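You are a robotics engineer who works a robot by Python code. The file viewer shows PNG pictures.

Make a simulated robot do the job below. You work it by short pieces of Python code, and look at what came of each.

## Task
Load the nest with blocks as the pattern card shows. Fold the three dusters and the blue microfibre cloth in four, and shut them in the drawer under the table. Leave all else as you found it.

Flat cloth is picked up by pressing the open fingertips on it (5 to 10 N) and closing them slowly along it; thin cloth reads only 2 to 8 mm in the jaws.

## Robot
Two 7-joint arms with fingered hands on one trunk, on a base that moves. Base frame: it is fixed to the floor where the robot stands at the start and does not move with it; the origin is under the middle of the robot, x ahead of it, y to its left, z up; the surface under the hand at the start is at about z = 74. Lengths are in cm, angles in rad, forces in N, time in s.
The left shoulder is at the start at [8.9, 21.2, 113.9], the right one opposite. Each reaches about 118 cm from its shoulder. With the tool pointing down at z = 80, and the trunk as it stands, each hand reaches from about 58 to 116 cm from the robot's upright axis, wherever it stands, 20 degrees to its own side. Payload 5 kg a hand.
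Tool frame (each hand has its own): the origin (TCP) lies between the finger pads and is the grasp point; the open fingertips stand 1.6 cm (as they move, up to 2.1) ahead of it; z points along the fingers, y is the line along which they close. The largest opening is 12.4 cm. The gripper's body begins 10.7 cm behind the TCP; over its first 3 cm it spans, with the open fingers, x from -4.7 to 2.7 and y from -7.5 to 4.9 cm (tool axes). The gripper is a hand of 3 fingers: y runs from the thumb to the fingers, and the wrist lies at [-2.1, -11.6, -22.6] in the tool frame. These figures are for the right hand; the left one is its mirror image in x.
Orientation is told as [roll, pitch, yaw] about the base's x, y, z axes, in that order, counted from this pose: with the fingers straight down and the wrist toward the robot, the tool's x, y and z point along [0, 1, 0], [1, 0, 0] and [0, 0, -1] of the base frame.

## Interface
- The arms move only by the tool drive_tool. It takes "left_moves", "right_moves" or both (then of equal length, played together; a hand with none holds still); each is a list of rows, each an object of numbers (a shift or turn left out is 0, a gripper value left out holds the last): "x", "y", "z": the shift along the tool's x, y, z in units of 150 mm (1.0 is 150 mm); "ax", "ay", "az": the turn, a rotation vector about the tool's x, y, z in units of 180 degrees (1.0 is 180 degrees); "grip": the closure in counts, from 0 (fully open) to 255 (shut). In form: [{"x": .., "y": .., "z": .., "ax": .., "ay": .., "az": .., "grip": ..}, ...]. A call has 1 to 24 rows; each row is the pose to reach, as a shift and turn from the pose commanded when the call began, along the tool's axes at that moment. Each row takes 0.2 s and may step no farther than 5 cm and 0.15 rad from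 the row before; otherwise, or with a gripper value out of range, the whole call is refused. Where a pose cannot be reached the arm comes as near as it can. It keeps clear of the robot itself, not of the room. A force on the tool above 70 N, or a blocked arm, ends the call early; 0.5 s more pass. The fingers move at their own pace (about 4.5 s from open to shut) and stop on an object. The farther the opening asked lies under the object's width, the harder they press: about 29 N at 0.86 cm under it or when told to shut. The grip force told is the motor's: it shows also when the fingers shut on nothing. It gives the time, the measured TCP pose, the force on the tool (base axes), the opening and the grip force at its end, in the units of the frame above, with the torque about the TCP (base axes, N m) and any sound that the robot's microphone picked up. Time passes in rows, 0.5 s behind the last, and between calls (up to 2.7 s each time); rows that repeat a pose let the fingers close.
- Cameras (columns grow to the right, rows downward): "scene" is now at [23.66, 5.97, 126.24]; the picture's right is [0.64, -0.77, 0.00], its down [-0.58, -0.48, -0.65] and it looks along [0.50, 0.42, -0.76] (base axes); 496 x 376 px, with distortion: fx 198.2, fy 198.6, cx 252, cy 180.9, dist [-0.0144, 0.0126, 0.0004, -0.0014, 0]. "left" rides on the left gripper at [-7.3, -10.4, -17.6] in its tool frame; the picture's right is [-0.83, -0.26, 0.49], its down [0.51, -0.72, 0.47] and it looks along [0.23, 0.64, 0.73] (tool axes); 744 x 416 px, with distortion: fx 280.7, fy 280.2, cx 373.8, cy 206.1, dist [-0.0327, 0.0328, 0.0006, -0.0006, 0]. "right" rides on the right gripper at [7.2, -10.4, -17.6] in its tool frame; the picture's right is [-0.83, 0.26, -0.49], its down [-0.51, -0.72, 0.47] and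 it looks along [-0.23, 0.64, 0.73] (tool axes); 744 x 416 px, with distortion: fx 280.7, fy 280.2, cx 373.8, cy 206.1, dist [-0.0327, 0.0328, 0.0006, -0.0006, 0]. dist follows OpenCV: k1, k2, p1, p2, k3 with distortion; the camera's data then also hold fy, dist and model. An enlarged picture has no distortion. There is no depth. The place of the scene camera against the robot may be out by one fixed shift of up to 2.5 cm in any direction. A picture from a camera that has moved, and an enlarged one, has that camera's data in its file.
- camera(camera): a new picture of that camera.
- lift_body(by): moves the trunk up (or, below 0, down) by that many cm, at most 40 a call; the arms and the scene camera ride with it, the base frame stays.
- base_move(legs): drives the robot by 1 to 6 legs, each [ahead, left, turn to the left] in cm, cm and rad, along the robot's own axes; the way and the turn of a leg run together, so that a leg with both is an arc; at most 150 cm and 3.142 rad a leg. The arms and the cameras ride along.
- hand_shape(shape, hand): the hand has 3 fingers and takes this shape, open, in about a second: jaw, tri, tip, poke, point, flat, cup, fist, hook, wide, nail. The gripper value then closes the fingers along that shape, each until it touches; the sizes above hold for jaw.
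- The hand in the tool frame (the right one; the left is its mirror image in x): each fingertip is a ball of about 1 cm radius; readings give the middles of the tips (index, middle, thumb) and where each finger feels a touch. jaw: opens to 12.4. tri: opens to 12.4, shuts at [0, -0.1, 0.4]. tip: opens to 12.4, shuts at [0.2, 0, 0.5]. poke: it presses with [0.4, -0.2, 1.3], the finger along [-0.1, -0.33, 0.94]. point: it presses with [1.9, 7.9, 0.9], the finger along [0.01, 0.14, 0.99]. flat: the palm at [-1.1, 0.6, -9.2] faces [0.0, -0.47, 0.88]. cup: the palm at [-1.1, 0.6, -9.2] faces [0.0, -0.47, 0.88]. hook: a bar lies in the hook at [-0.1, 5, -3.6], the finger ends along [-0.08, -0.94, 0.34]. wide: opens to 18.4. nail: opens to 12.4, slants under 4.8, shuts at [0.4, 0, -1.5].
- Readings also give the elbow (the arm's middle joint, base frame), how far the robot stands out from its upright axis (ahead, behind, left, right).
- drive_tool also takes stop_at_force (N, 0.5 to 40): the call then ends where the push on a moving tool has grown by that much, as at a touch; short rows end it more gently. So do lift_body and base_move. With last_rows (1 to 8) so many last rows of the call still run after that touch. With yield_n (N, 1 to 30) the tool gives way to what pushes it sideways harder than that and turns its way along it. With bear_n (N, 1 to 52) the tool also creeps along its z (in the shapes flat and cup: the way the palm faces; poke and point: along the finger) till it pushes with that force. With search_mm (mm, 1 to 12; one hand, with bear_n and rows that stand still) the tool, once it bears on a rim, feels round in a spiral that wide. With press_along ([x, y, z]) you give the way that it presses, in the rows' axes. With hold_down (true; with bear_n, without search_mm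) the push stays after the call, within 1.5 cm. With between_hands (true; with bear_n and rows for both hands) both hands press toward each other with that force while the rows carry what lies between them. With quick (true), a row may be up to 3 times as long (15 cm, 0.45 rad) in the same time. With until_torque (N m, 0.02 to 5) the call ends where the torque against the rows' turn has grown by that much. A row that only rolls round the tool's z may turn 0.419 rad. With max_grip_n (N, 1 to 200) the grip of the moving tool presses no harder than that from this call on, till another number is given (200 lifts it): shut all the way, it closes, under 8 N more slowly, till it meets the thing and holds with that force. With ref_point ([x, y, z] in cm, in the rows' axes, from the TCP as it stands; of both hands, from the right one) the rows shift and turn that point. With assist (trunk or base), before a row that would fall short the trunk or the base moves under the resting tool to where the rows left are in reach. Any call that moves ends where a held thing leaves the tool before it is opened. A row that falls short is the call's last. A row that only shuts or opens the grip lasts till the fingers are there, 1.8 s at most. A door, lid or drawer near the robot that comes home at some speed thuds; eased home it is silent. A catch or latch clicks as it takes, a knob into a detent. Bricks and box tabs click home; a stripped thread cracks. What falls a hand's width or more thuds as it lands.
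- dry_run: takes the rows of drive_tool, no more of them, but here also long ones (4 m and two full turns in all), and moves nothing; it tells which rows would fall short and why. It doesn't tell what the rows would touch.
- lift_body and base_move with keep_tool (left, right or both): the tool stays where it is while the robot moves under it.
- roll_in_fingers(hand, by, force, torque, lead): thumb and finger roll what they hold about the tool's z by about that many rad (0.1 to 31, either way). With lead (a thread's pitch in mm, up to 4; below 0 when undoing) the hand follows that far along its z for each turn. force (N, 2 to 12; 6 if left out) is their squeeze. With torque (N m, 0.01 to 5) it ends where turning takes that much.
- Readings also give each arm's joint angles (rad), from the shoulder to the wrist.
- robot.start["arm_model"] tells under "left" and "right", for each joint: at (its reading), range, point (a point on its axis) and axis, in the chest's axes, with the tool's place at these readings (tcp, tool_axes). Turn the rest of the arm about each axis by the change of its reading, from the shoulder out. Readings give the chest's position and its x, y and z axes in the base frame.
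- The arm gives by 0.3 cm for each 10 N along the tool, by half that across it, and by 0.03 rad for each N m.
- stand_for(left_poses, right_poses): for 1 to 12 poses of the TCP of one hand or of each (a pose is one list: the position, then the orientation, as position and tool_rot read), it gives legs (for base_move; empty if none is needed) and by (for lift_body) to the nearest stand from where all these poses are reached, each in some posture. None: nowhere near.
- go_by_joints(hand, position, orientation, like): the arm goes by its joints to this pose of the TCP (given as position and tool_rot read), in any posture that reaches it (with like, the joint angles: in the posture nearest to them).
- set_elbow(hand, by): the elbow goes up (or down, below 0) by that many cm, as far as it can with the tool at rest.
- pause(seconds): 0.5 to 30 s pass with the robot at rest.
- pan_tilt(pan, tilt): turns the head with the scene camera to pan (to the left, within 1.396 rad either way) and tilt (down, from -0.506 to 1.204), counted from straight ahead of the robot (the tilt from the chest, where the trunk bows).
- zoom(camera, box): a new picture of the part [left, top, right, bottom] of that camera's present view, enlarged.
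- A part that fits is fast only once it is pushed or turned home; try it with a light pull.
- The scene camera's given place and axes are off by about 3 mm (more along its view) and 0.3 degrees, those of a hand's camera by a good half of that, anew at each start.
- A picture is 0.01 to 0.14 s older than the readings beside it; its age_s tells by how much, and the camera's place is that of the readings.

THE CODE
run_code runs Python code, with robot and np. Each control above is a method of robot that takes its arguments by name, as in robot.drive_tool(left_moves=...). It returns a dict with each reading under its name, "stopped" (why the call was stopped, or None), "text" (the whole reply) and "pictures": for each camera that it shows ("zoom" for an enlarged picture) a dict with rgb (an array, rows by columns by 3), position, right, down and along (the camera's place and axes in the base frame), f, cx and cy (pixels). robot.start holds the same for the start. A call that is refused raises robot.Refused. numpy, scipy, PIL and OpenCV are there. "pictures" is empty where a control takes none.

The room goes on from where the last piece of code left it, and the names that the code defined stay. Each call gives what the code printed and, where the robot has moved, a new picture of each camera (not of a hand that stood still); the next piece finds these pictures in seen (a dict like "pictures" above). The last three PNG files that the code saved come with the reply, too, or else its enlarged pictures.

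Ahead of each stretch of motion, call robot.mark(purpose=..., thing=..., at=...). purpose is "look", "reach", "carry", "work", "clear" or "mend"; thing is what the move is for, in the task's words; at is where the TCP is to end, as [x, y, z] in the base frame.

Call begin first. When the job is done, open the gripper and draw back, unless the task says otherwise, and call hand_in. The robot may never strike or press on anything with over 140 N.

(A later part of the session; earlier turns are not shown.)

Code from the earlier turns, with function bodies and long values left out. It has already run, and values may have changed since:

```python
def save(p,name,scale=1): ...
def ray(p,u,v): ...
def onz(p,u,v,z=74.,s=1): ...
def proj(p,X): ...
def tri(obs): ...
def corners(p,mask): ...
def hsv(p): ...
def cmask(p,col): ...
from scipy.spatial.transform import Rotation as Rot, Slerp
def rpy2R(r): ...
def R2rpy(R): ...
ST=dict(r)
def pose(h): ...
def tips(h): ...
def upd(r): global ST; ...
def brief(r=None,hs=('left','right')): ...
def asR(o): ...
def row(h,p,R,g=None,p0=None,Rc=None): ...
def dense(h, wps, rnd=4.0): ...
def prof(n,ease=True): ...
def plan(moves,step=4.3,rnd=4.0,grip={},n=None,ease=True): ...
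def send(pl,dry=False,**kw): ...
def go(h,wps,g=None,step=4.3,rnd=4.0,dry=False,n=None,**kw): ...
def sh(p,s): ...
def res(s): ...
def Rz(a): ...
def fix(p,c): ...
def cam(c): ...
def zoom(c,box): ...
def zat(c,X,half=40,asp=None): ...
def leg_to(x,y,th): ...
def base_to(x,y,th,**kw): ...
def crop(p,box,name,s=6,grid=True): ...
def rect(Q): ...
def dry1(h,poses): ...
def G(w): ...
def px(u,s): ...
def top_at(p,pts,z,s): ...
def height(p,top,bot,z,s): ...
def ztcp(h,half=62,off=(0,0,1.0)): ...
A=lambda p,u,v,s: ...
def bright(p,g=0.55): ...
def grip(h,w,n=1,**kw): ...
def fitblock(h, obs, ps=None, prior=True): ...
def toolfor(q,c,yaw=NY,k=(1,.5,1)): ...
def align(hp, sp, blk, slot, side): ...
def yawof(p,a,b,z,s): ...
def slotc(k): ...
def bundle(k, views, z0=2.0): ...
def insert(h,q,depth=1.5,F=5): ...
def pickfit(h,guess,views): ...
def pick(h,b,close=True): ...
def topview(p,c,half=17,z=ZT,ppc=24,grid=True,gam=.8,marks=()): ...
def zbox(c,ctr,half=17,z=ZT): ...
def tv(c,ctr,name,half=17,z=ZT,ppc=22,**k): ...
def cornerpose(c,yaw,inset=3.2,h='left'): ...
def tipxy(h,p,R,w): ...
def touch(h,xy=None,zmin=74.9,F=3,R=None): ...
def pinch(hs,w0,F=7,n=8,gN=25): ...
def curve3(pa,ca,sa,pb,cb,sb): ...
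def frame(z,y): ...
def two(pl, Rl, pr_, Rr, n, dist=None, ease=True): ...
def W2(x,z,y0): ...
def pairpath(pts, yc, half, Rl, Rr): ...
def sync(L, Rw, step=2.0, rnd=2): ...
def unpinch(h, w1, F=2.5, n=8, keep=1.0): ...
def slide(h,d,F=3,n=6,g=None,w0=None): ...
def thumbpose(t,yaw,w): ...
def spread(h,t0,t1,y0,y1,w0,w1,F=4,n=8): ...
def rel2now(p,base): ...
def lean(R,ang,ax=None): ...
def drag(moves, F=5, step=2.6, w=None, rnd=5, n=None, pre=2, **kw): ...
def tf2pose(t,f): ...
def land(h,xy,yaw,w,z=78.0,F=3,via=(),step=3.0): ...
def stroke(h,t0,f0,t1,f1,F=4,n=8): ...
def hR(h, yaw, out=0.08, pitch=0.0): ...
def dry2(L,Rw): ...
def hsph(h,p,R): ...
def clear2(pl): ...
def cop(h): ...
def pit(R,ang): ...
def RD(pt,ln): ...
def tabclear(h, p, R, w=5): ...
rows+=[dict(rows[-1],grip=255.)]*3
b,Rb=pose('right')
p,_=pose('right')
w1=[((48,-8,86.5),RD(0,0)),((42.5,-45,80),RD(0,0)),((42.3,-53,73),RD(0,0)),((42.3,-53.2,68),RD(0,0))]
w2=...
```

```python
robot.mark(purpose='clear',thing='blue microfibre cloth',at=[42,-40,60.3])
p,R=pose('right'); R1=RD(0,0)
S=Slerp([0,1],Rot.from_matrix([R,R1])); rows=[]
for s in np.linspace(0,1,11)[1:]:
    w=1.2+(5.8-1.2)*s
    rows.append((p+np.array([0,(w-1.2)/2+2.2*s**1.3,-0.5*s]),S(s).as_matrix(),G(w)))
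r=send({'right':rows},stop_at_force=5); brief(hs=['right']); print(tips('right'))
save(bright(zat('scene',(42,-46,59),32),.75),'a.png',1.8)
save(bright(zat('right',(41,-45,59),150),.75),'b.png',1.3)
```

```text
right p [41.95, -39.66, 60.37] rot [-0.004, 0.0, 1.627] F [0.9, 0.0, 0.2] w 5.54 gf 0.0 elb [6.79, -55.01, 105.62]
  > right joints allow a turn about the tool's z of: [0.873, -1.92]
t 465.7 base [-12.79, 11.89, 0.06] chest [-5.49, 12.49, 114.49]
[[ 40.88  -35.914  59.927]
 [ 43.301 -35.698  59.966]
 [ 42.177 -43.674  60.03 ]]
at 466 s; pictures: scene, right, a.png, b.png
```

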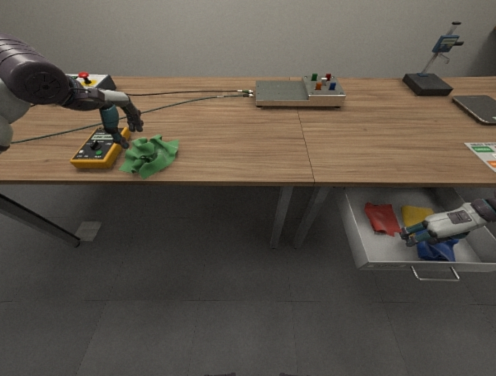

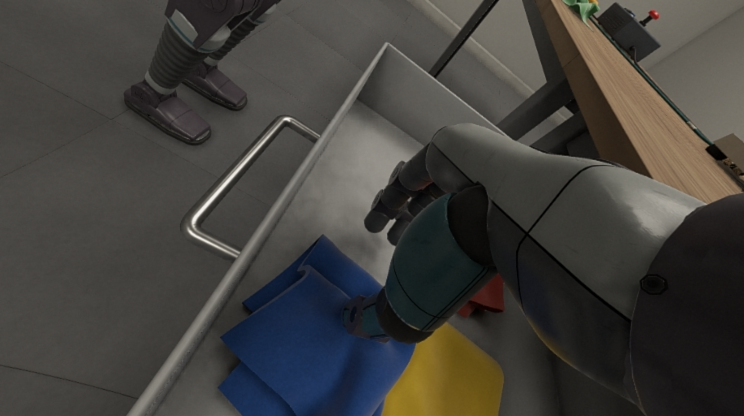

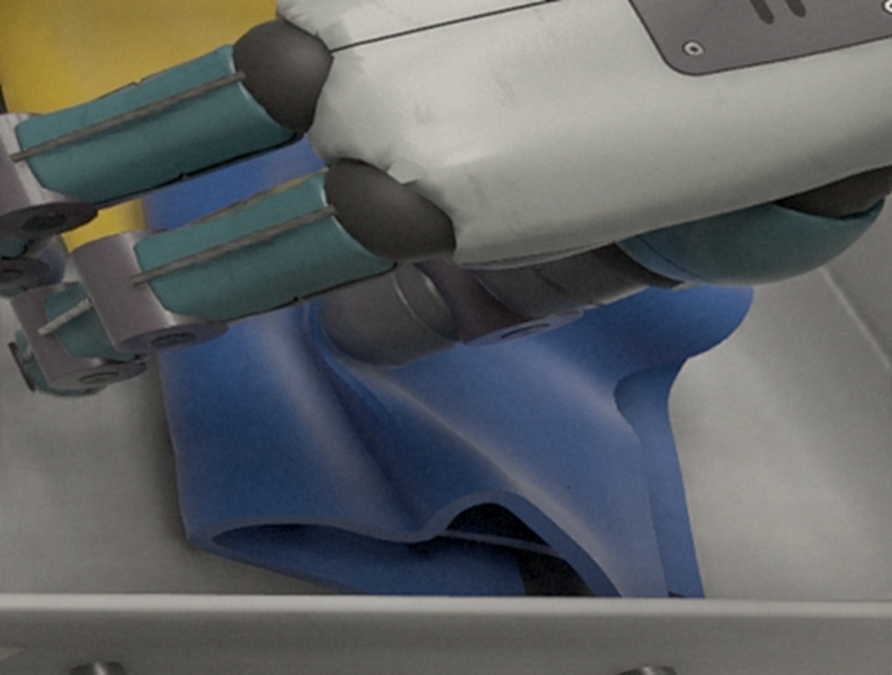

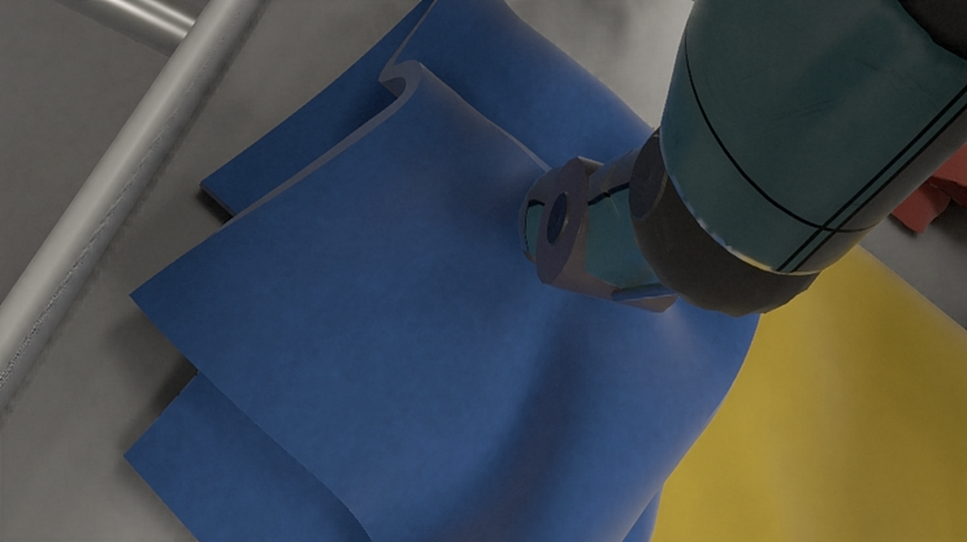

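```python
p,R=pose('right')
robot.mark(purpose='clear',thing='blue microfibre cloth',at=[42,-41,69])
r=go('right',[(p+[0,0,3.5],None),((42.5,-41,69),RD(0,0))],step=2.5,rnd=2); brief(hs=['right'])
ps=zat('scene',(42,-46,59),32); pr=zat('right',(41.5,-46,59),150)
save(bright(ps,.75),'a.png',1.8); save(bright(pr,.75),'b.png',1.3)
tv('right',(44,-46),'c.png',half=12,z=58,ppc=28)
```

```text
right p [42.57, -41.01, 68.96] rot [0.002, 0.003, 1.627] F [0.7, 0.0, 0.0] w 5.58 gf 0.0 elb [5.0, -55.8, 109.51]
  > right joints allow a turn about the tool's z of: [1.047, -1.92]
t 467.1 base [-12.79, 11.89, 0.06] chest [-5.48, 12.46, 114.5]
at 467 s; pictures: scene, right, a.png, b.png, c.png
```

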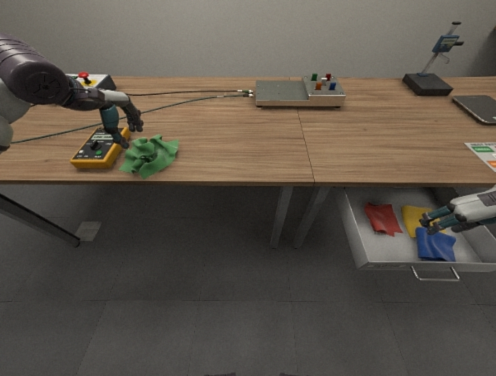

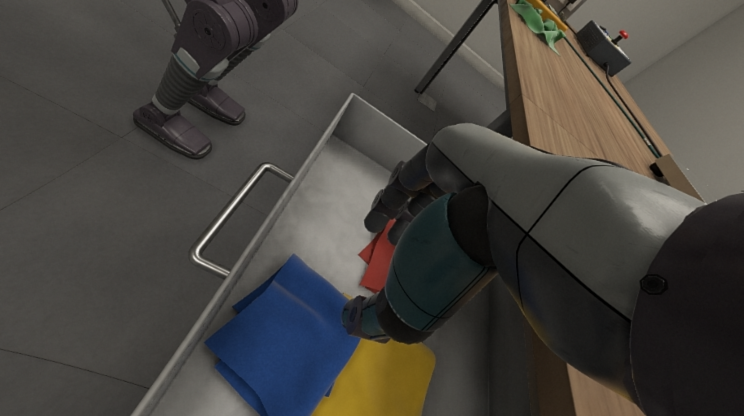

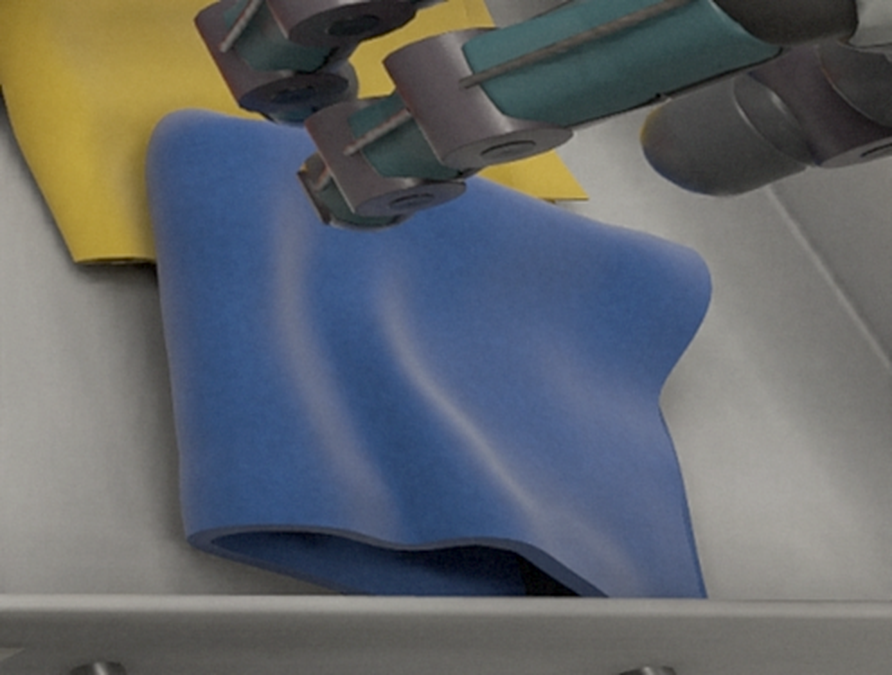

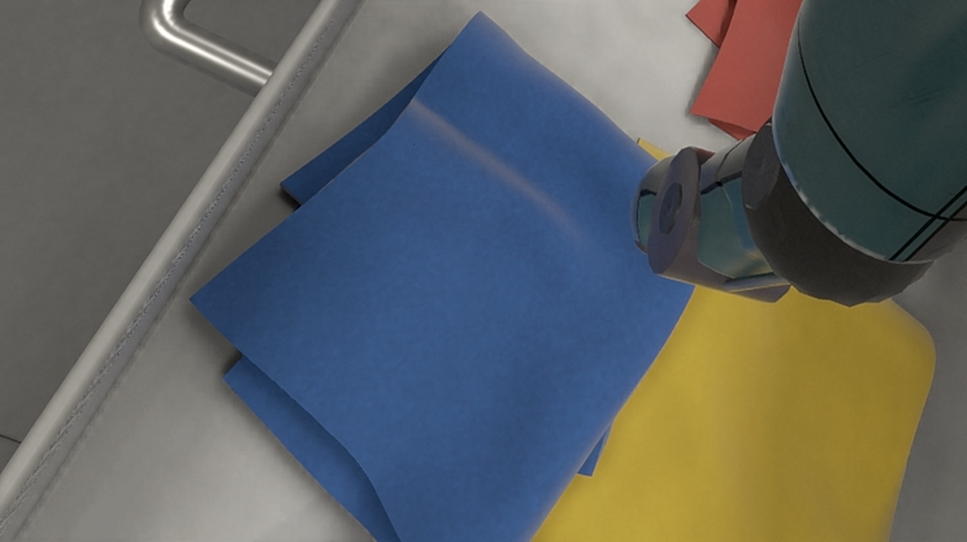

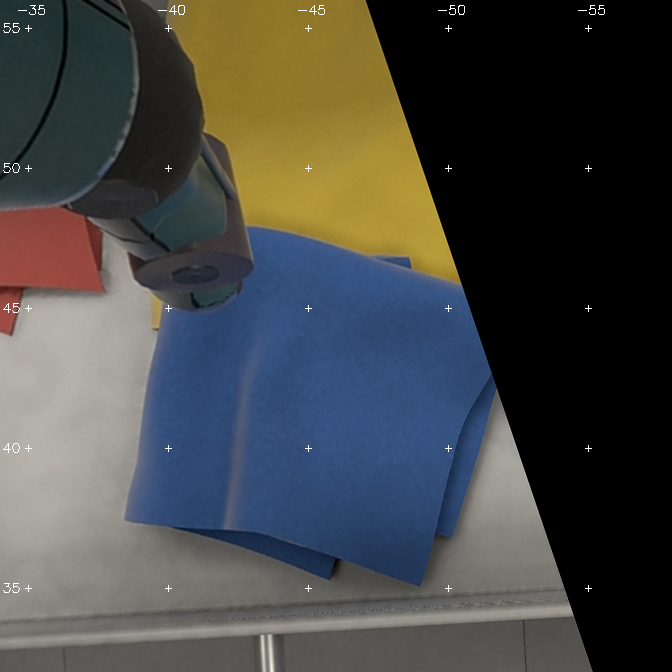

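```python
c0=cam('right'); p0,R0_=pose('right')
def camat(p,rpy):
    R=rpy2R(rpy); M=R@R0_.T; d=dict(c0)
    d['position']=np.array(p)+M@(np.array(c0['position'])-p0)
    for k in('right','down','along'): d[k]=M@np.array(c0[k])
    return d
A1=camat((41.98,-44.16,60.83),(0.004,.347,1.623)); A2=camat((41.95,-39.66,60.37),(-0.004,0,1.627))
print('bottom outer',onz(A1,275,260,57.5),onz(A2,243,303,57.5),onz(c0,233,307,57.5))
print('top outer',onz(A1,256,293,57.8),onz(A2,221,337,57.8),onz(c0,205,343,57.8))
print('top inner',onz(A1,263,317,57.6),onz(A2,218,387,57.6),onz(c0,215,366,57.6))
print('nose near',tri([(ps,px(187,1.8),px(538,1.8)),(pr,px(481,1.3),px(12,1.3))]))
print('tube end',tri([(ps,px(708,1.8),px(290,1.8)),(A1,337,400)]), onz(ps,px(708,1.8),px(290,1.8),60))
save(bright(zoom('right',[180,280,400,416]),.7),'a.png',1.4)
```

```text
bottom outer [ 35.581 -47.364  57.5  ] [ 35.308 -45.668  57.5  ] [ 35.385 -45.659  57.5  ]
top outer [ 35.745 -50.039  57.8  ] [ 35.345 -47.901  57.8  ] [ 35.186 -48.994  57.8  ]
top inner [ 37.133 -51.243  57.6  ] [ 36.728 -49.998  57.6  ] [ 36.871 -50.051  57.6  ]
nose near (array([ 37.396, -38.356,  57.68 ]), [0.12397278270326921, 0.1239727827032845])
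tube end (array([ 44.442, -53.706,  58.344]), [0.4398882082913534, 0.43988820829137343]) [ 43.189 -51.807  60.   ]
at 467 s; pictures: a.png
```

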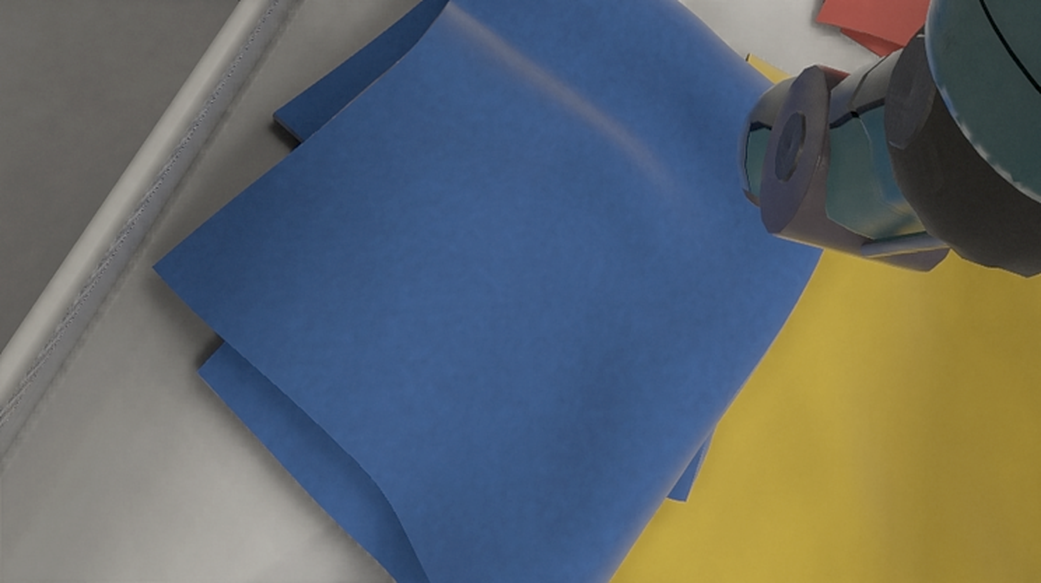

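```python
for uv in [(708,290),(690,252),(600,222),(480,178),(180,112),(660,400),(690,500)]:
    print(uv,[ (z,onz(ps,px(uv[0],1.8),px(uv[1],1.8),z)[:2].round(1)) for z in (58,59,60,61,62)])
print()
for uv in [(530,541),(575,478),(615,415),(690,290),(398,540),(365,470),(300,400)]:
    print(uv,[ (z,onz(pr,px(uv[0],1.3),px(uv[1],1.3),z)[:2].round(1)) for z in (58,59,60,61,62)])
print('wall top',tri([(ps,px(400,1.8),px(598,1.8)),(c0,193,345)]))
for uv in [(193,350),(150,412)]: print(onz(c0,*uv,65))
print(onz(ps,px(400,1.8),px(598,1.8),65),onz(ps,px(800,1.8),px(602,1.8),65))
```

```text
(708, 290) [(58, array([ 44.1, -53.9])), (59, array([ 43.7, -52.8])), (60, array([ 43.2, -51.8])), (61, array([ 42.7, -50.8])), (62, array([ 42.3, -49.7]))]
(690, 252) [(58, array([ 45.1, -54. ])), (59, array([ 44.6, -53. ])), (60, array([ 44.2, -51.9])), (61, array([ 43.7, -50.9])), (62, array([ 43.2, -49.8]))]
(600, 222) [(58, array([ 45.8, -52.2])), (59, array([ 45.3, -51.2])), (60, array([ 44.8, -50.2])), (61, array([ 44.3, -49.1])), (62, array([ 43.8, -48.1]))]
(480, 178) [(58, array([ 46.8, -49.8])), (59, array([ 46.3, -48.8])), (60, array([ 45.8, -47.8])), (61, array([ 45.3, -46.9])), (62, array([ 44.8, -45.9]))]
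(180, 112) [(58, array([ 48.3, -43. ])), (59, array([ 47.8, -42.1])), (60, array([ 47.2, -41.2])), (61, array([ 46.7, -40.3])), (62, array([ 46.2, -39.5]))]
(660, 400) [(58, array([ 41.2, -51.1])), (59, array([ 40.8, -50.1])), (60, array([ 40.3, -49.1])), (61, array([ 39.9, -48.1])), (62, array([ 39.5, -47.1]))]
(690, 500) [(58, array([ 38.8, -50.5])), (59, array([ 38.4, -49.5])), (60, array([ 38. , -48.5])), (61, array([ 37.6, -47.5])), (62, array([ 37.2, -46.5]))]

(530, 541) [(58, array([ 45.8, -50.5])), (59, array([ 45.5, -50.5])), (60, array([ 45.1, -50.6])), (61, array([ 44.8, -50.6])), (62, array([ 44.4, -50.7]))]
(575, 478) [(58, array([ 46.4, -48.8])), (59, array([ 46. , -48.9])), (60, array([ 45.7, -49. ])), (61, array([ 45.3, -49.1])), (62, array([ 44.9, -49.2]))]
(615, 415) [(58, array([ 46.9, -47. ])), (59, array([ 46.5, -47.2])), (60, array([ 46.1, -47.4])), (61, array([ 45.7, -47.6])), (62, array([ 45.3, -47.7]))]
(690, 290) [(58, array([ 47.8, -43. ])), (59, array([ 47.4, -43.3])), (60, array([ 47. , -43.6])), (61, array([ 46.6, -43.9])), (62, array([ 46.1, -44.2]))]
(398, 540) [(58, array([ 42.6, -51.6])), (59, array([ 42.4, -51.6])), (60, array([ 42.1, -51.6])), (61, array([ 41.9, -51.6])), (62, array([ 41.7, -51.6]))]
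(365, 470) [(58, array([ 41. , -50.6])), (59, array([ 40.9, -50.6])), (60, array([ 40.7, -50.7])), (61, array([ 40.5, -50.7])), (62, array([ 40.3, -50.8]))]
(300, 400) [(58, array([ 38.8, -49.9])), (59, array([ 38.6, -49.9])), (60, array([ 38.5, -50. ])), (61, array([ 38.4, -50.1])), (62, array([ 38.3, -50.2]))]
wall top (array([ 36.13 , -48.215,  52.253]), [2.0381941448858183, 2.038194144885821])
[ 35.023 -50.263  65.   ]
[ 35.119 -53.254  65.   ]
[ 33.637 -36.33   65.   ] [ 34.034 -44.594  65.   ]
at 467 s; pictures: none, as the robot has not moved
```

```python
Rt=rpy2R([0,-0.05,-0.3])
print(ST['right_joint'])
print(dry1('right',[((43.3,-45,69),[0,0,1.0]),((43.4,-49,67),[0,0,0.3]),((43.4,-50.3,65),Rt),((43.4,-50.3,59.8),Rt),((44,-46,72),Rt),((46,-40,96),[0,0,0]),((66,-32,96),[0,0,0]),((66,-8,77),[0,0,0])]))
print(robot.start['arm_model']['right'])
```

```text
Traceback (most recent call last):
  File "code147", line 2, in <module>
    print(ST['right_joint'])
          ~~^^^^^^^^^^^^^^^
KeyError: 'right_joint'
at 467 s; pictures: none, as the robot has not moved
```

```python
print([ (k,ST[k]) for k in ST if 'joint' in k])
Rt=rpy2R([0,-0.05,-0.3])
print(dry1('right',[((43.3,-45,69),[0,0,1.0]),((43.4,-49,67),[0,0,0.3]),((43.4,-50.3,65),Rt),((43.4,-50.3,59.8),Rt),((44,-46,72),Rt),((46,-40,96),[0,0,0]),((66,-32,96),[0,0,0]),((66,-8,77),[0,0,0])]))
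am=robot.start['arm_model']['right']; print([j['range'] for j in (am['joints'] if isinstance(am,dict) else am)])
```

```text
[('left_joint angles', [1.344, 1.164, -0.665, 1.988, 0.988, -1.269, 0.609]), ('right_joint angles', [1.19, 1.51, -1.019, 1.625, 2.192, -1.178, -1.738]), ("right joints allow a turn about the tool's z of", [1.047, -1.92]), ("left joints allow a turn about the tool's z of", [3.491, -2.269])]
every row is in reach
Traceback (most recent call last):
  File "code148", line 4, in <module>
    am=robot.start['arm_model']['right']; print([j['range'] for j in (am['joints'] if isinstance(am,dict) else am)])
                                                                      ~~^^^^^^^^^^
KeyError: 'joints'
at 467 s; pictures: scene
```

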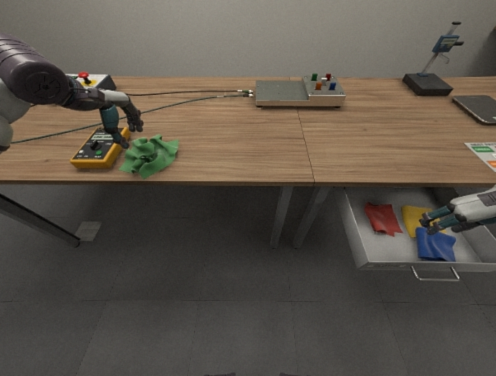

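```python
robot.mark(purpose='mend',thing='blue microfibre cloth',at=[43.5,-50.3,60])
r=go('right',[((43.6,-45,69.5),[0,0,1.0]),((43.8,-49.5,67.5),[0,0,0.1]),((43.8,-50.3,63.5),Rt)],g=G(4.6),step=4.0,rnd=2); brief(hs=['right']); print(tips('right'))
pr=zat('right',(43.5,-50,59.5),130); save(bright(pr,.75),'b.png',1.3)
ps=zat('scene',(42,-50,61),34); save(bright(ps,.75),'a.png',1.8)
```

```text
right p [43.79, -50.3, 63.53] rot [0.003, -0.051, -0.299] F [0.7, 0.1, 0.3] w 4.64 gf 0.1 elb [-0.58, -56.49, 115.49]
  > right joints allow a turn about the tool's z of: [2.269, -0.349]
t 471.4 base [-12.79, 11.89, 0.06] chest [-5.54, 12.47, 114.72]
[[ 47.201 -50.418  63.13 ]
 [ 46.356 -52.826  63.097]
 [ 40.557 -49.344  63.067]]
at 471 s; pictures: scene, right, b.png, a.png
```

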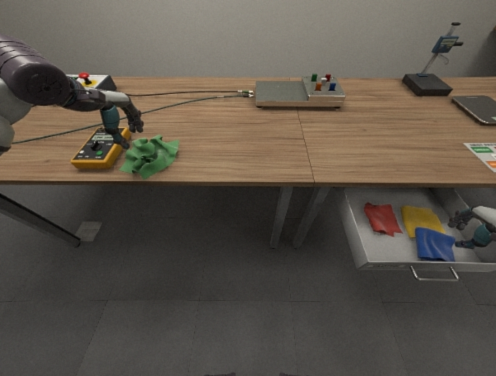

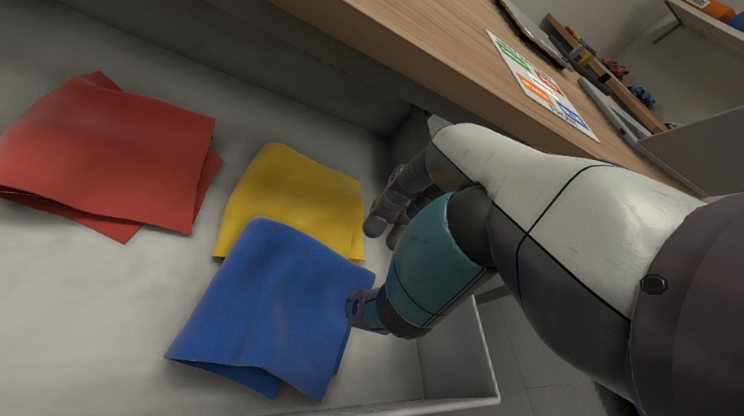

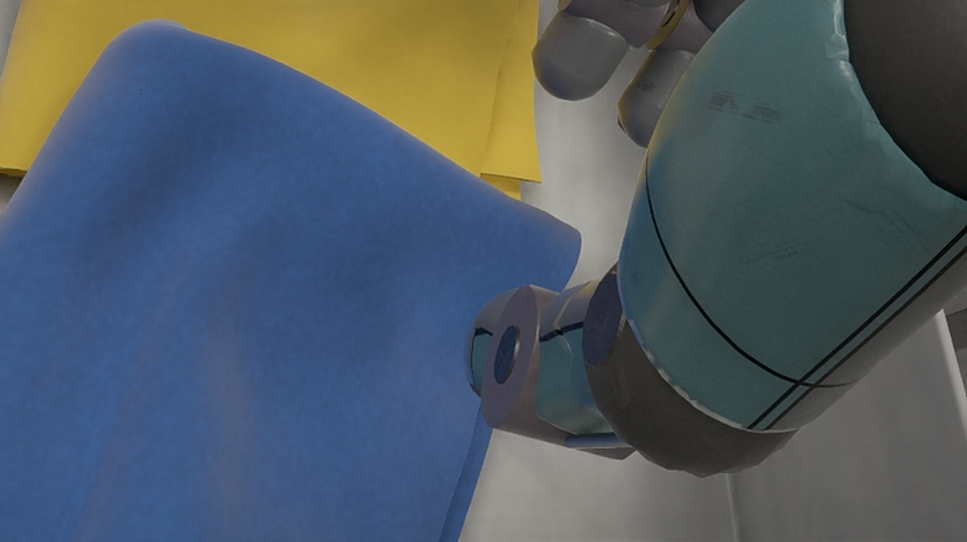

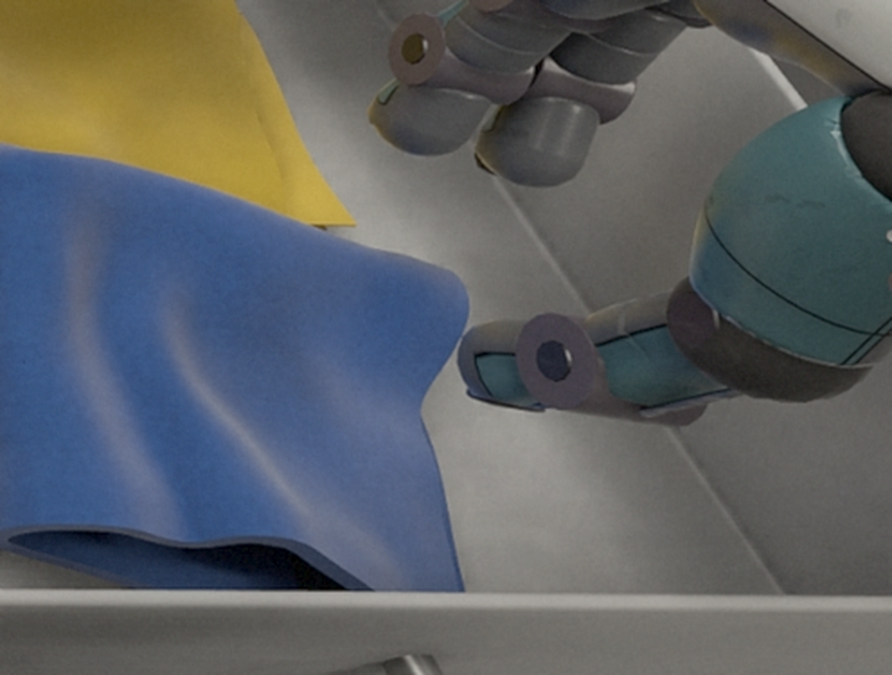

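```python
print(tri([(pr,px(581,1.3),px(240,1.3)),(ps,px(468,1.8),px(300,1.8))]))
Rt=rpy2R([0,-0.08,-0.3])
r=go('right',[((43.5,-49.9,59.75),Rt)],n=6,stop_at_force=3); brief(hs=['right']); print(tips('right'))
save(bright(ztcp('right',110),.75),'a.png',1.2)
if abs(ST['right_position'][2]-59.75)<0.7:
    r=upd(robot.drive_tool(right_moves=[dict(grip=G(w)) for w in (4,3.3,2.6,2,1.4)]+[dict(grip=255.)]*3,max_grip_n=9)); brief(hs=['right'])
save(bright(ztcp('right',110),.75),'b.png',1.2)
save(bright(zat('scene',(42,-50,60),34),.75),'c.png',1.6)
```

```text
(array([ 44.037, -52.37 ,  59.827]), [0.4490875347833515, 0.44908753478335695])
right p [43.53, -49.96, 59.74] rot [-0.006, -0.079, -0.297] F [0.9, 0.2, 0.7] w 4.64 gf 0.1 elb [0.81, -56.39, 113.4]
  > right joints allow a turn about the tool's z of: [2.269, -0.349]
t 473.6 base [-12.79, 11.89, 0.06] chest [-5.54, 12.47, 114.72]
[[ 46.95  -50.08   59.425]
 [ 46.109 -52.489  59.412]
 [ 40.308 -49.018  59.184]]
right p [43.53, -49.95, 59.73] rot [-0.006, -0.079, -0.297] F [0.7, 0.2, 0.2] w 1.4 gf 8.6 elb [0.8, -56.38, 113.29]
  > left_mean force: [0.03, 0.08, 0.37]
  > right_mean force: [0.66, 0.17, 0.32]
  > right joints allow a turn about the tool's z of: [2.269, -0.349]
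t 476.2 base [-12.79, 11.89, 0.06] chest [-5.55, 12.47, 114.72]
at 476 s; pictures: scene, right, a.png, b.png, c.png
```

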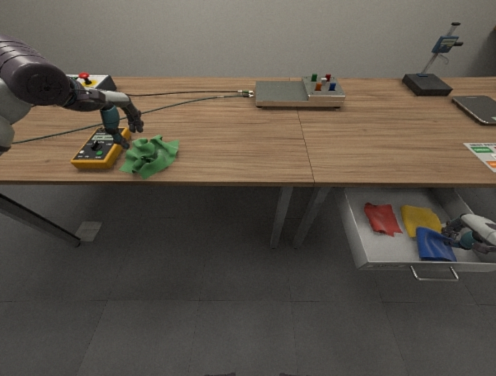

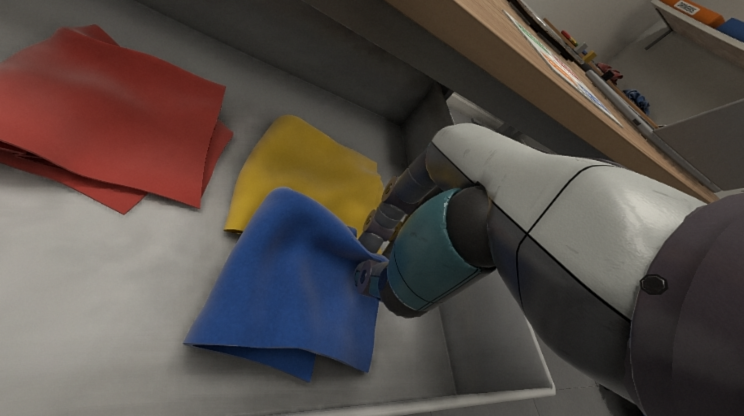

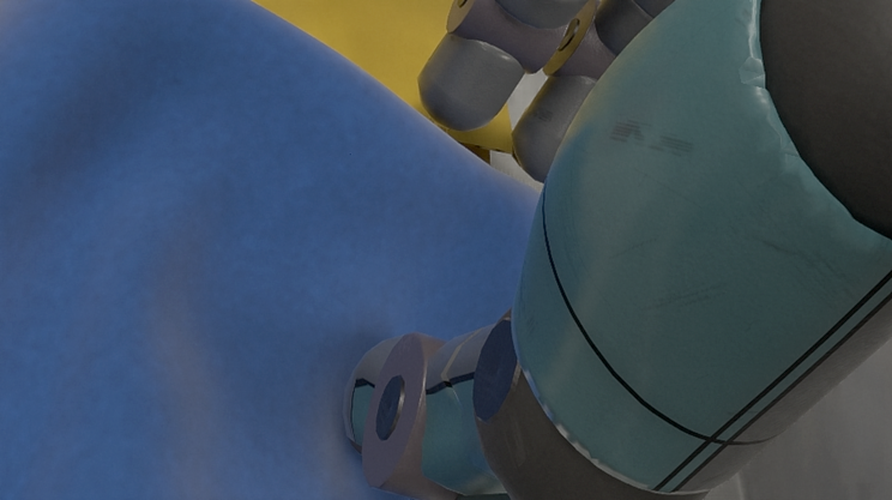

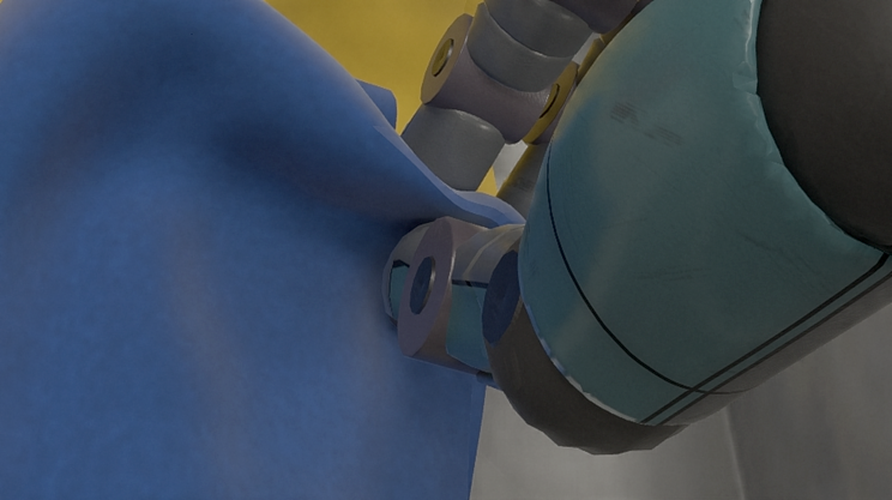

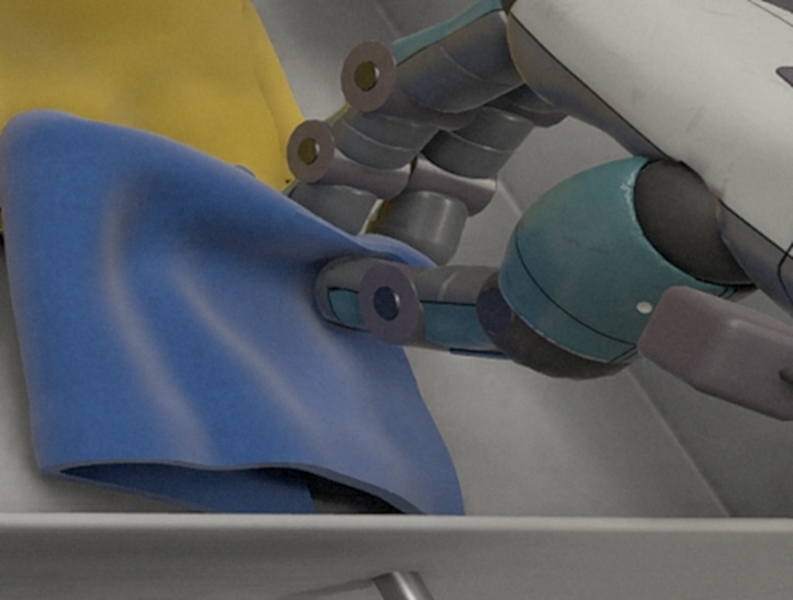

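```python
tv('right',(43,-44),'c.png',half=11,z=57.8,ppc=28)
p,R=pose('right')
robot.mark(purpose='mend',thing='blue microfibre cloth',at=[45,-46,61.5])
r=go('right',[(p+[0.3,0.8,1.6],None),(p+[1.6,3.8,1.8],None)],step=1.0,rnd=1); brief(hs=['right'])
tv('right',(43,-44),'a.png',half=11,z=57.8,ppc=28)
save(bright(zat('scene',(42,-45,60),34),.75),'b.png',1.6)
```

```text
right p [45.07, -46.11, 61.49] rot [-0.006, -0.079, -0.297] F [0.7, -0.1, -0.1] w 0.94 gf 9.0 elb [1.29, -56.39, 112.9]
  > right joints allow a turn about the tool's z of: [2.269, -0.349]
t 478.1 base [-12.79, 11.89, 0.06] chest [-5.54, 12.47, 114.72]
at 478 s; pictures: scene, right, c.png, a.png, b.png
```

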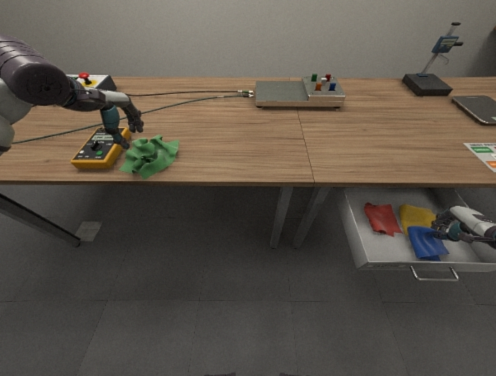

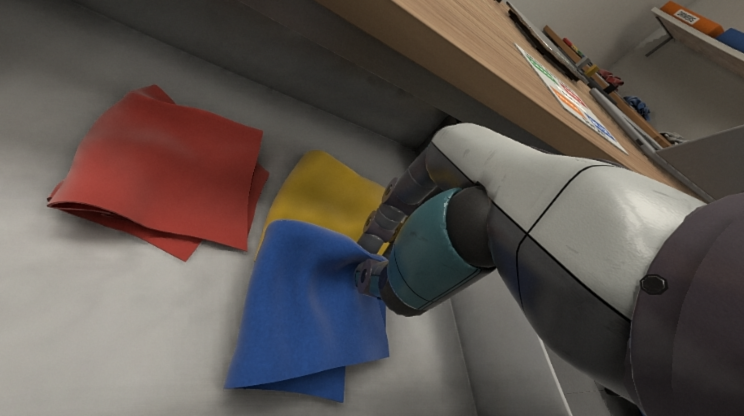

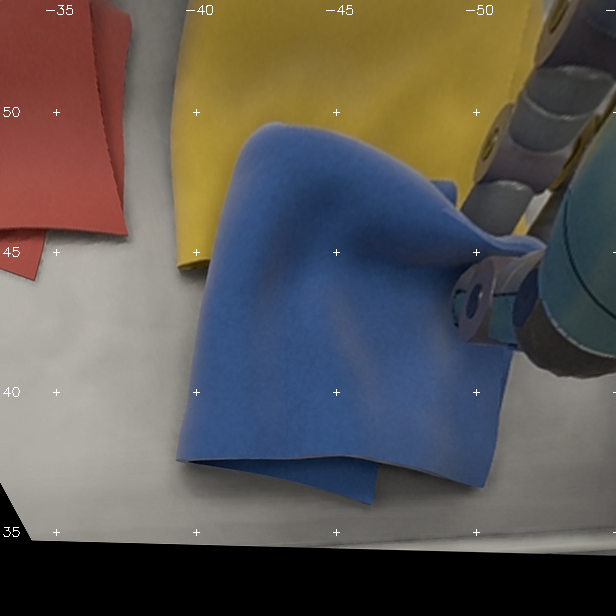

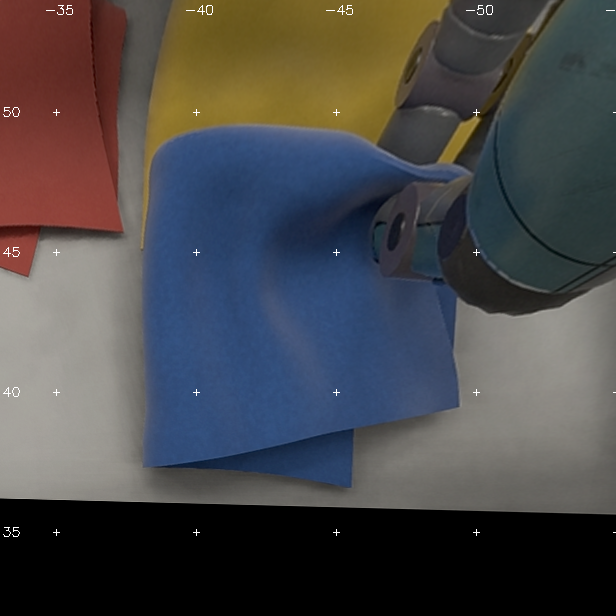

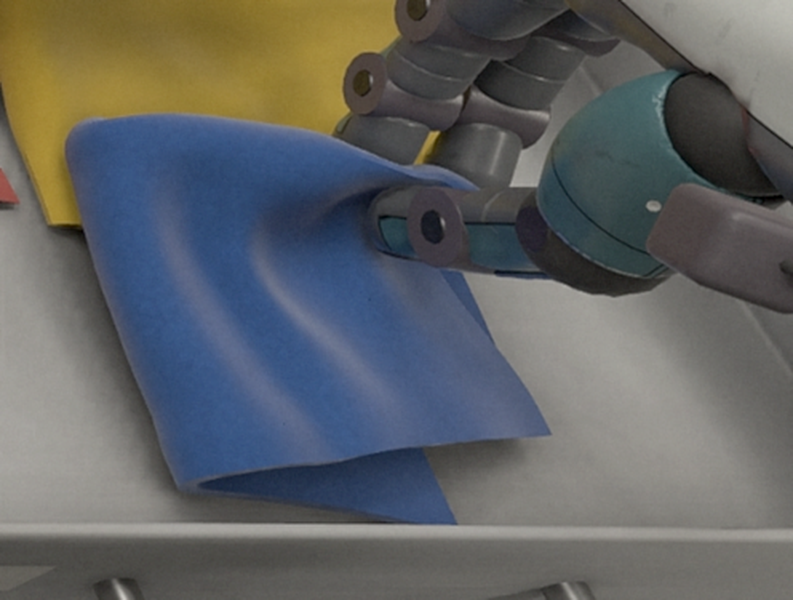

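```python
robot.mark(purpose='mend',thing='blue microfibre cloth',at=[68,-28,96])
r=go('right',[((45,-43,70),None),((45,-40,86),[0,0,-0.15]),((50,-36,97),[0,0,0]),((69,-28,96.5),[0,0,0])],step=3.6,rnd=4); brief(hs=['right'])
p,_=pose('right')
save(bright(zat('scene',p+[0,0,-10],50),.8),'a.png',1.8)
```

```text
right p [69.0, -28.14, 96.67] rot [0.0, -0.002, -0.003] F [0.8, 0.0, -0.4] w 0.94 gf 9.5 elb [20.79, -48.99, 102.69]
  > right joints allow a turn about the tool's z of: [2.793, -3.142]
t 482.1 base [-12.79, 11.89, 0.06] chest [-5.52, 12.47, 114.61]
at 483 s; pictures: scene, right, a.png
```

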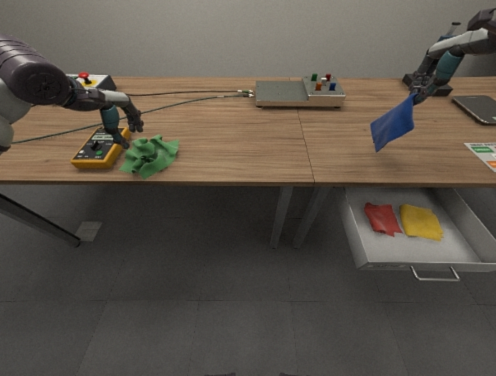

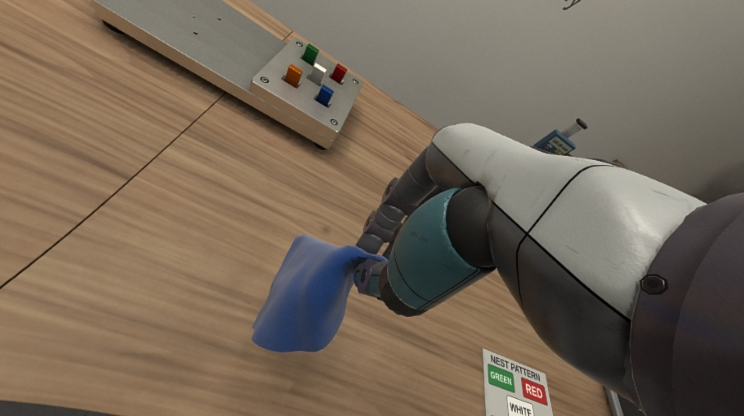

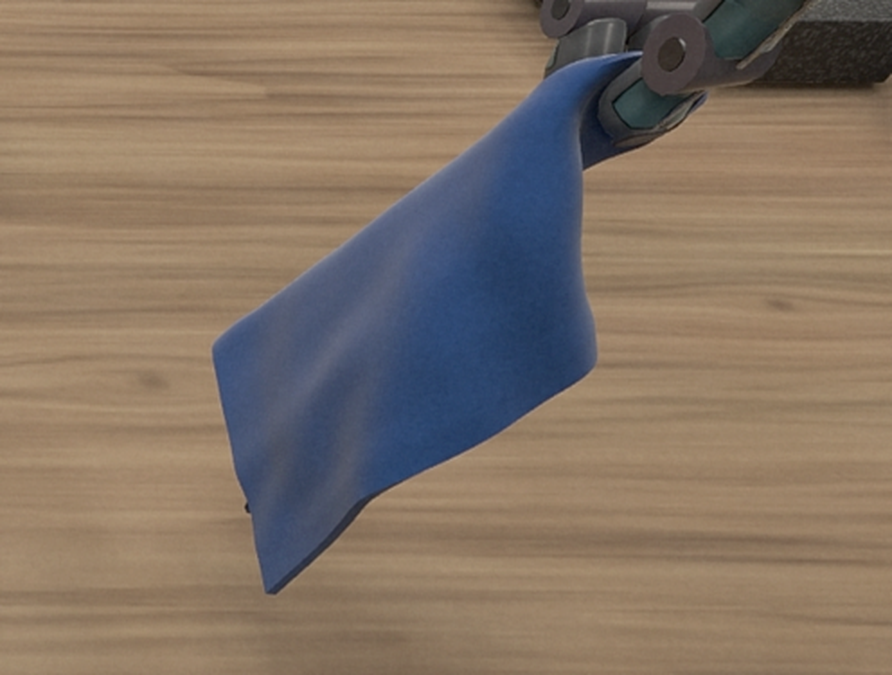

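```python
p,R=pose('right'); ps=zat('scene',p+[0,0,-10],50); pr=zoom('right',[190,200,440,380]); save(bright(pr,.75),'b.png',1.3)
print(pr['rgb'].shape)
for uv in [(270,594),(213,347),(595,365),(365,497)]:
    print(uv,[ (z,onz(ps,px(uv[0],1.8),px(uv[1],1.8),z)[:2].round(1)) for z in (78,81,84,87,90)])
c=cam('right')
for uv in [(298,237),(253,330),(254,345),(320,350)]:
    print(uv,[ (z,onz(c,*uv,z)[:2].round(1)) for z in (78,81,84,87,90)])
```

```text
(417, 744, 3)
(270, 594) [(78, array([ 64.5, -24.5])), (81, array([ 61.2, -21.9])), (84, array([ 57.9, -19.3])), (87, array([ 54.6, -16.8])), (90, array([ 51.3, -14.2]))]
(213, 347) [(78, array([ 80.2, -27.2])), (81, array([ 75.9, -24.5])), (84, array([ 71.6, -21.8])), (87, array([ 67.3, -19. ])), (90, array([ 63. , -16.3]))]
(595, 365) [(78, array([ 79.8, -43.4])), (81, array([ 75.6, -39.6])), (84, array([ 71.3, -35.8])), (87, array([ 67., -32.])), (90, array([ 62.7, -28.3]))]
(365, 497) [(78, array([ 70.4, -30.2])), (81, array([ 66.8, -27.3])), (84, array([ 63.1, -24.3])), (87, array([ 59.4, -21.4])), (90, array([ 55.7, -18.5]))]
(298, 237) [(78, array([ 77.9, -23.4])), (81, array([ 76.3, -23.2])), (84, array([ 74.7, -23. ])), (87, array([ 73.1, -22.8])), (90, array([ 71.5, -22.6]))]
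(253, 330) [(78, array([ 65.1, -23.9])), (81, array([ 64.5, -23.7])), (84, array([ 64. , -23.4])), (87, array([ 63.4, -23.2])), (90, array([ 62.9, -22.9]))]
(254, 345) [(78, array([ 63.8, -24.8])), (81, array([ 63.3, -24.5])), (84, array([ 62.9, -24.2])), (87, array([ 62.4, -23.8])), (90, array([ 62. , -23.5]))]
(320, 350) [(78, array([ 65.9, -32.1])), (81, array([ 65.3, -31.2])), (84, array([ 64.7, -30.3])), (87, array([ 64.1, -29.3])), (90, array([ 63.5, -28.4]))]
at 485 s; pictures: b.png
```

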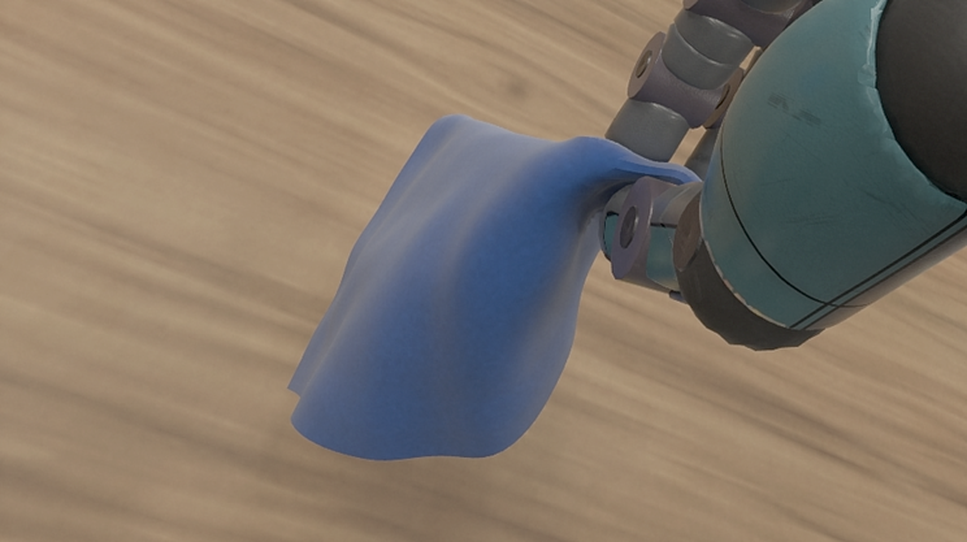

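```python
robot.mark(purpose='mend',thing='blue microfibre cloth',at=[76.5,-43,77])
r=go('right',[((69,-28.5,92),None),((69.5,-32.5,86),None),((73,-38,81),None),((76.5,-42.5,77.2),[0,0,-0.1])],step=2.0,rnd=2.5); brief(hs=['right'])
tv('scene',(72,-33),'a.png',half=15,ppc=22)
tv('right',(72,-33),'b.png',half=15,ppc=22)
```

```text
right p [76.49, -42.44, 77.13] rot [0.002, -0.002, -0.096] F [0.8, 0.1, 0.1] w 0.94 gf 9.4 elb [20.59, -47.19, 97.19]
  > right joints allow a turn about the tool's z of: [2.443, -1.396]
t 488.2 base [-12.79, 11.89, 0.06] chest [-5.51, 12.49, 114.57]
at 488 s; pictures: scene, right, a.png, b.png
```

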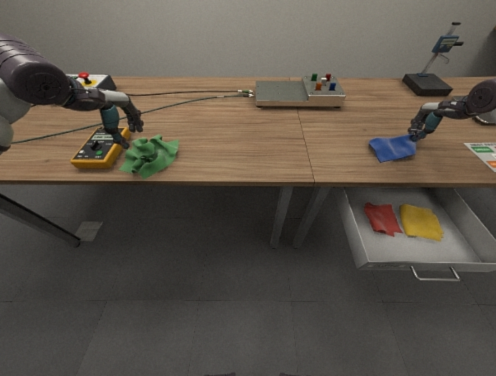

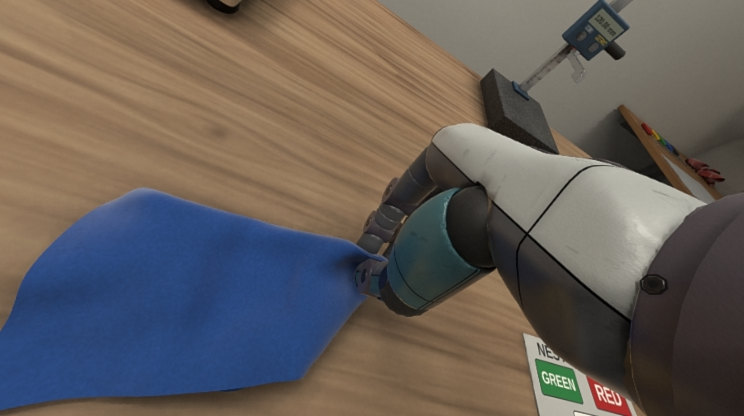

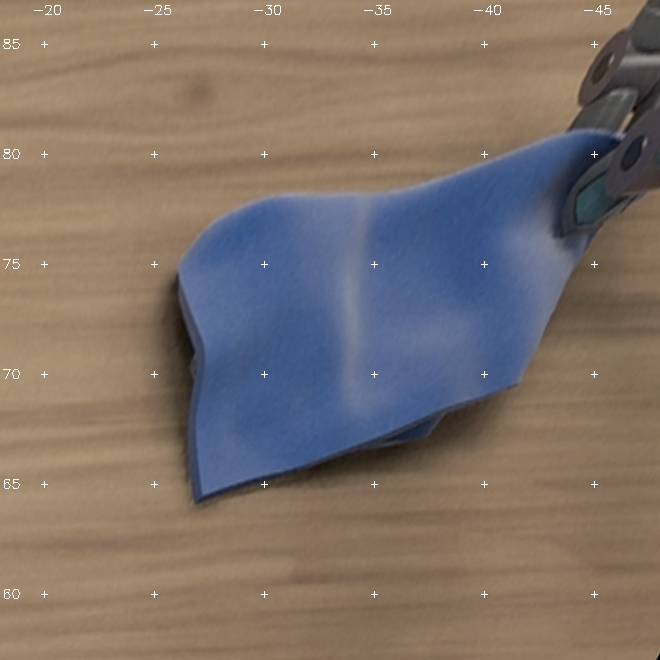

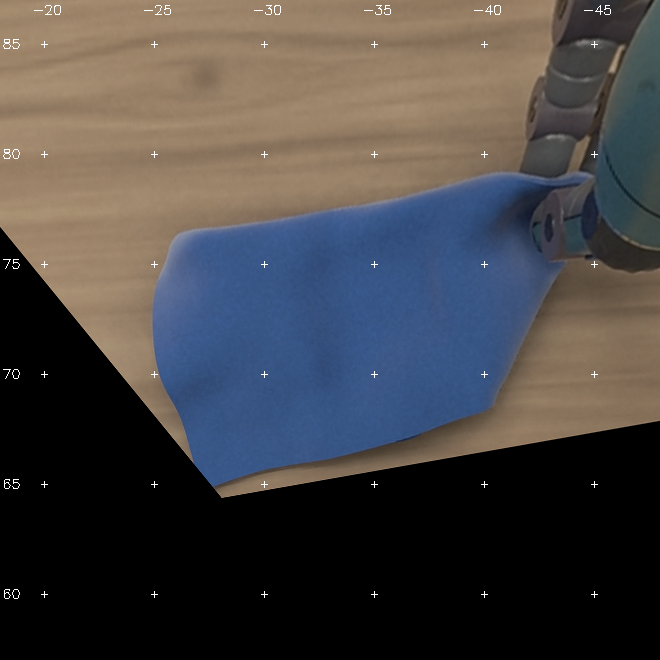

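```python
w=[((75,-40,82),[0,0.25,-0.1]),((74,-38.5,87),[0,0.6,-0.1])]
print(dry1('right',w+[((79,-40,78),[0,0.6,-0.1])]))
robot.mark(purpose='mend',thing='blue microfibre cloth',at=[74,-38.5,87])
r=go('right',w,step=2.6,rnd=2); brief(hs=['right'])
p,_=pose('right')
ps=zat('scene',(71,-35,80),36); pr=zat('right',(70,-36,80),150)
save(bright(ps,.8),'a.png',1.8); save(bright(pr,.75),'b.png',1.3)
```

```text
every row is in reach
right p [74.11, -38.56, 87.0] rot [0.002, 0.602, -0.1] F [0.7, 0.0, -0.9] w 0.94 gf 9.0 elb [33.59, -38.7, 104.22]
  > right joints allow a turn about the tool's z of: [1.571, -0.698]
t 490.7 base [-12.79, 11.89, 0.06] chest [-5.49, 12.49, 114.56]
at 491 s; pictures: scene, right, a.png, b.png
```

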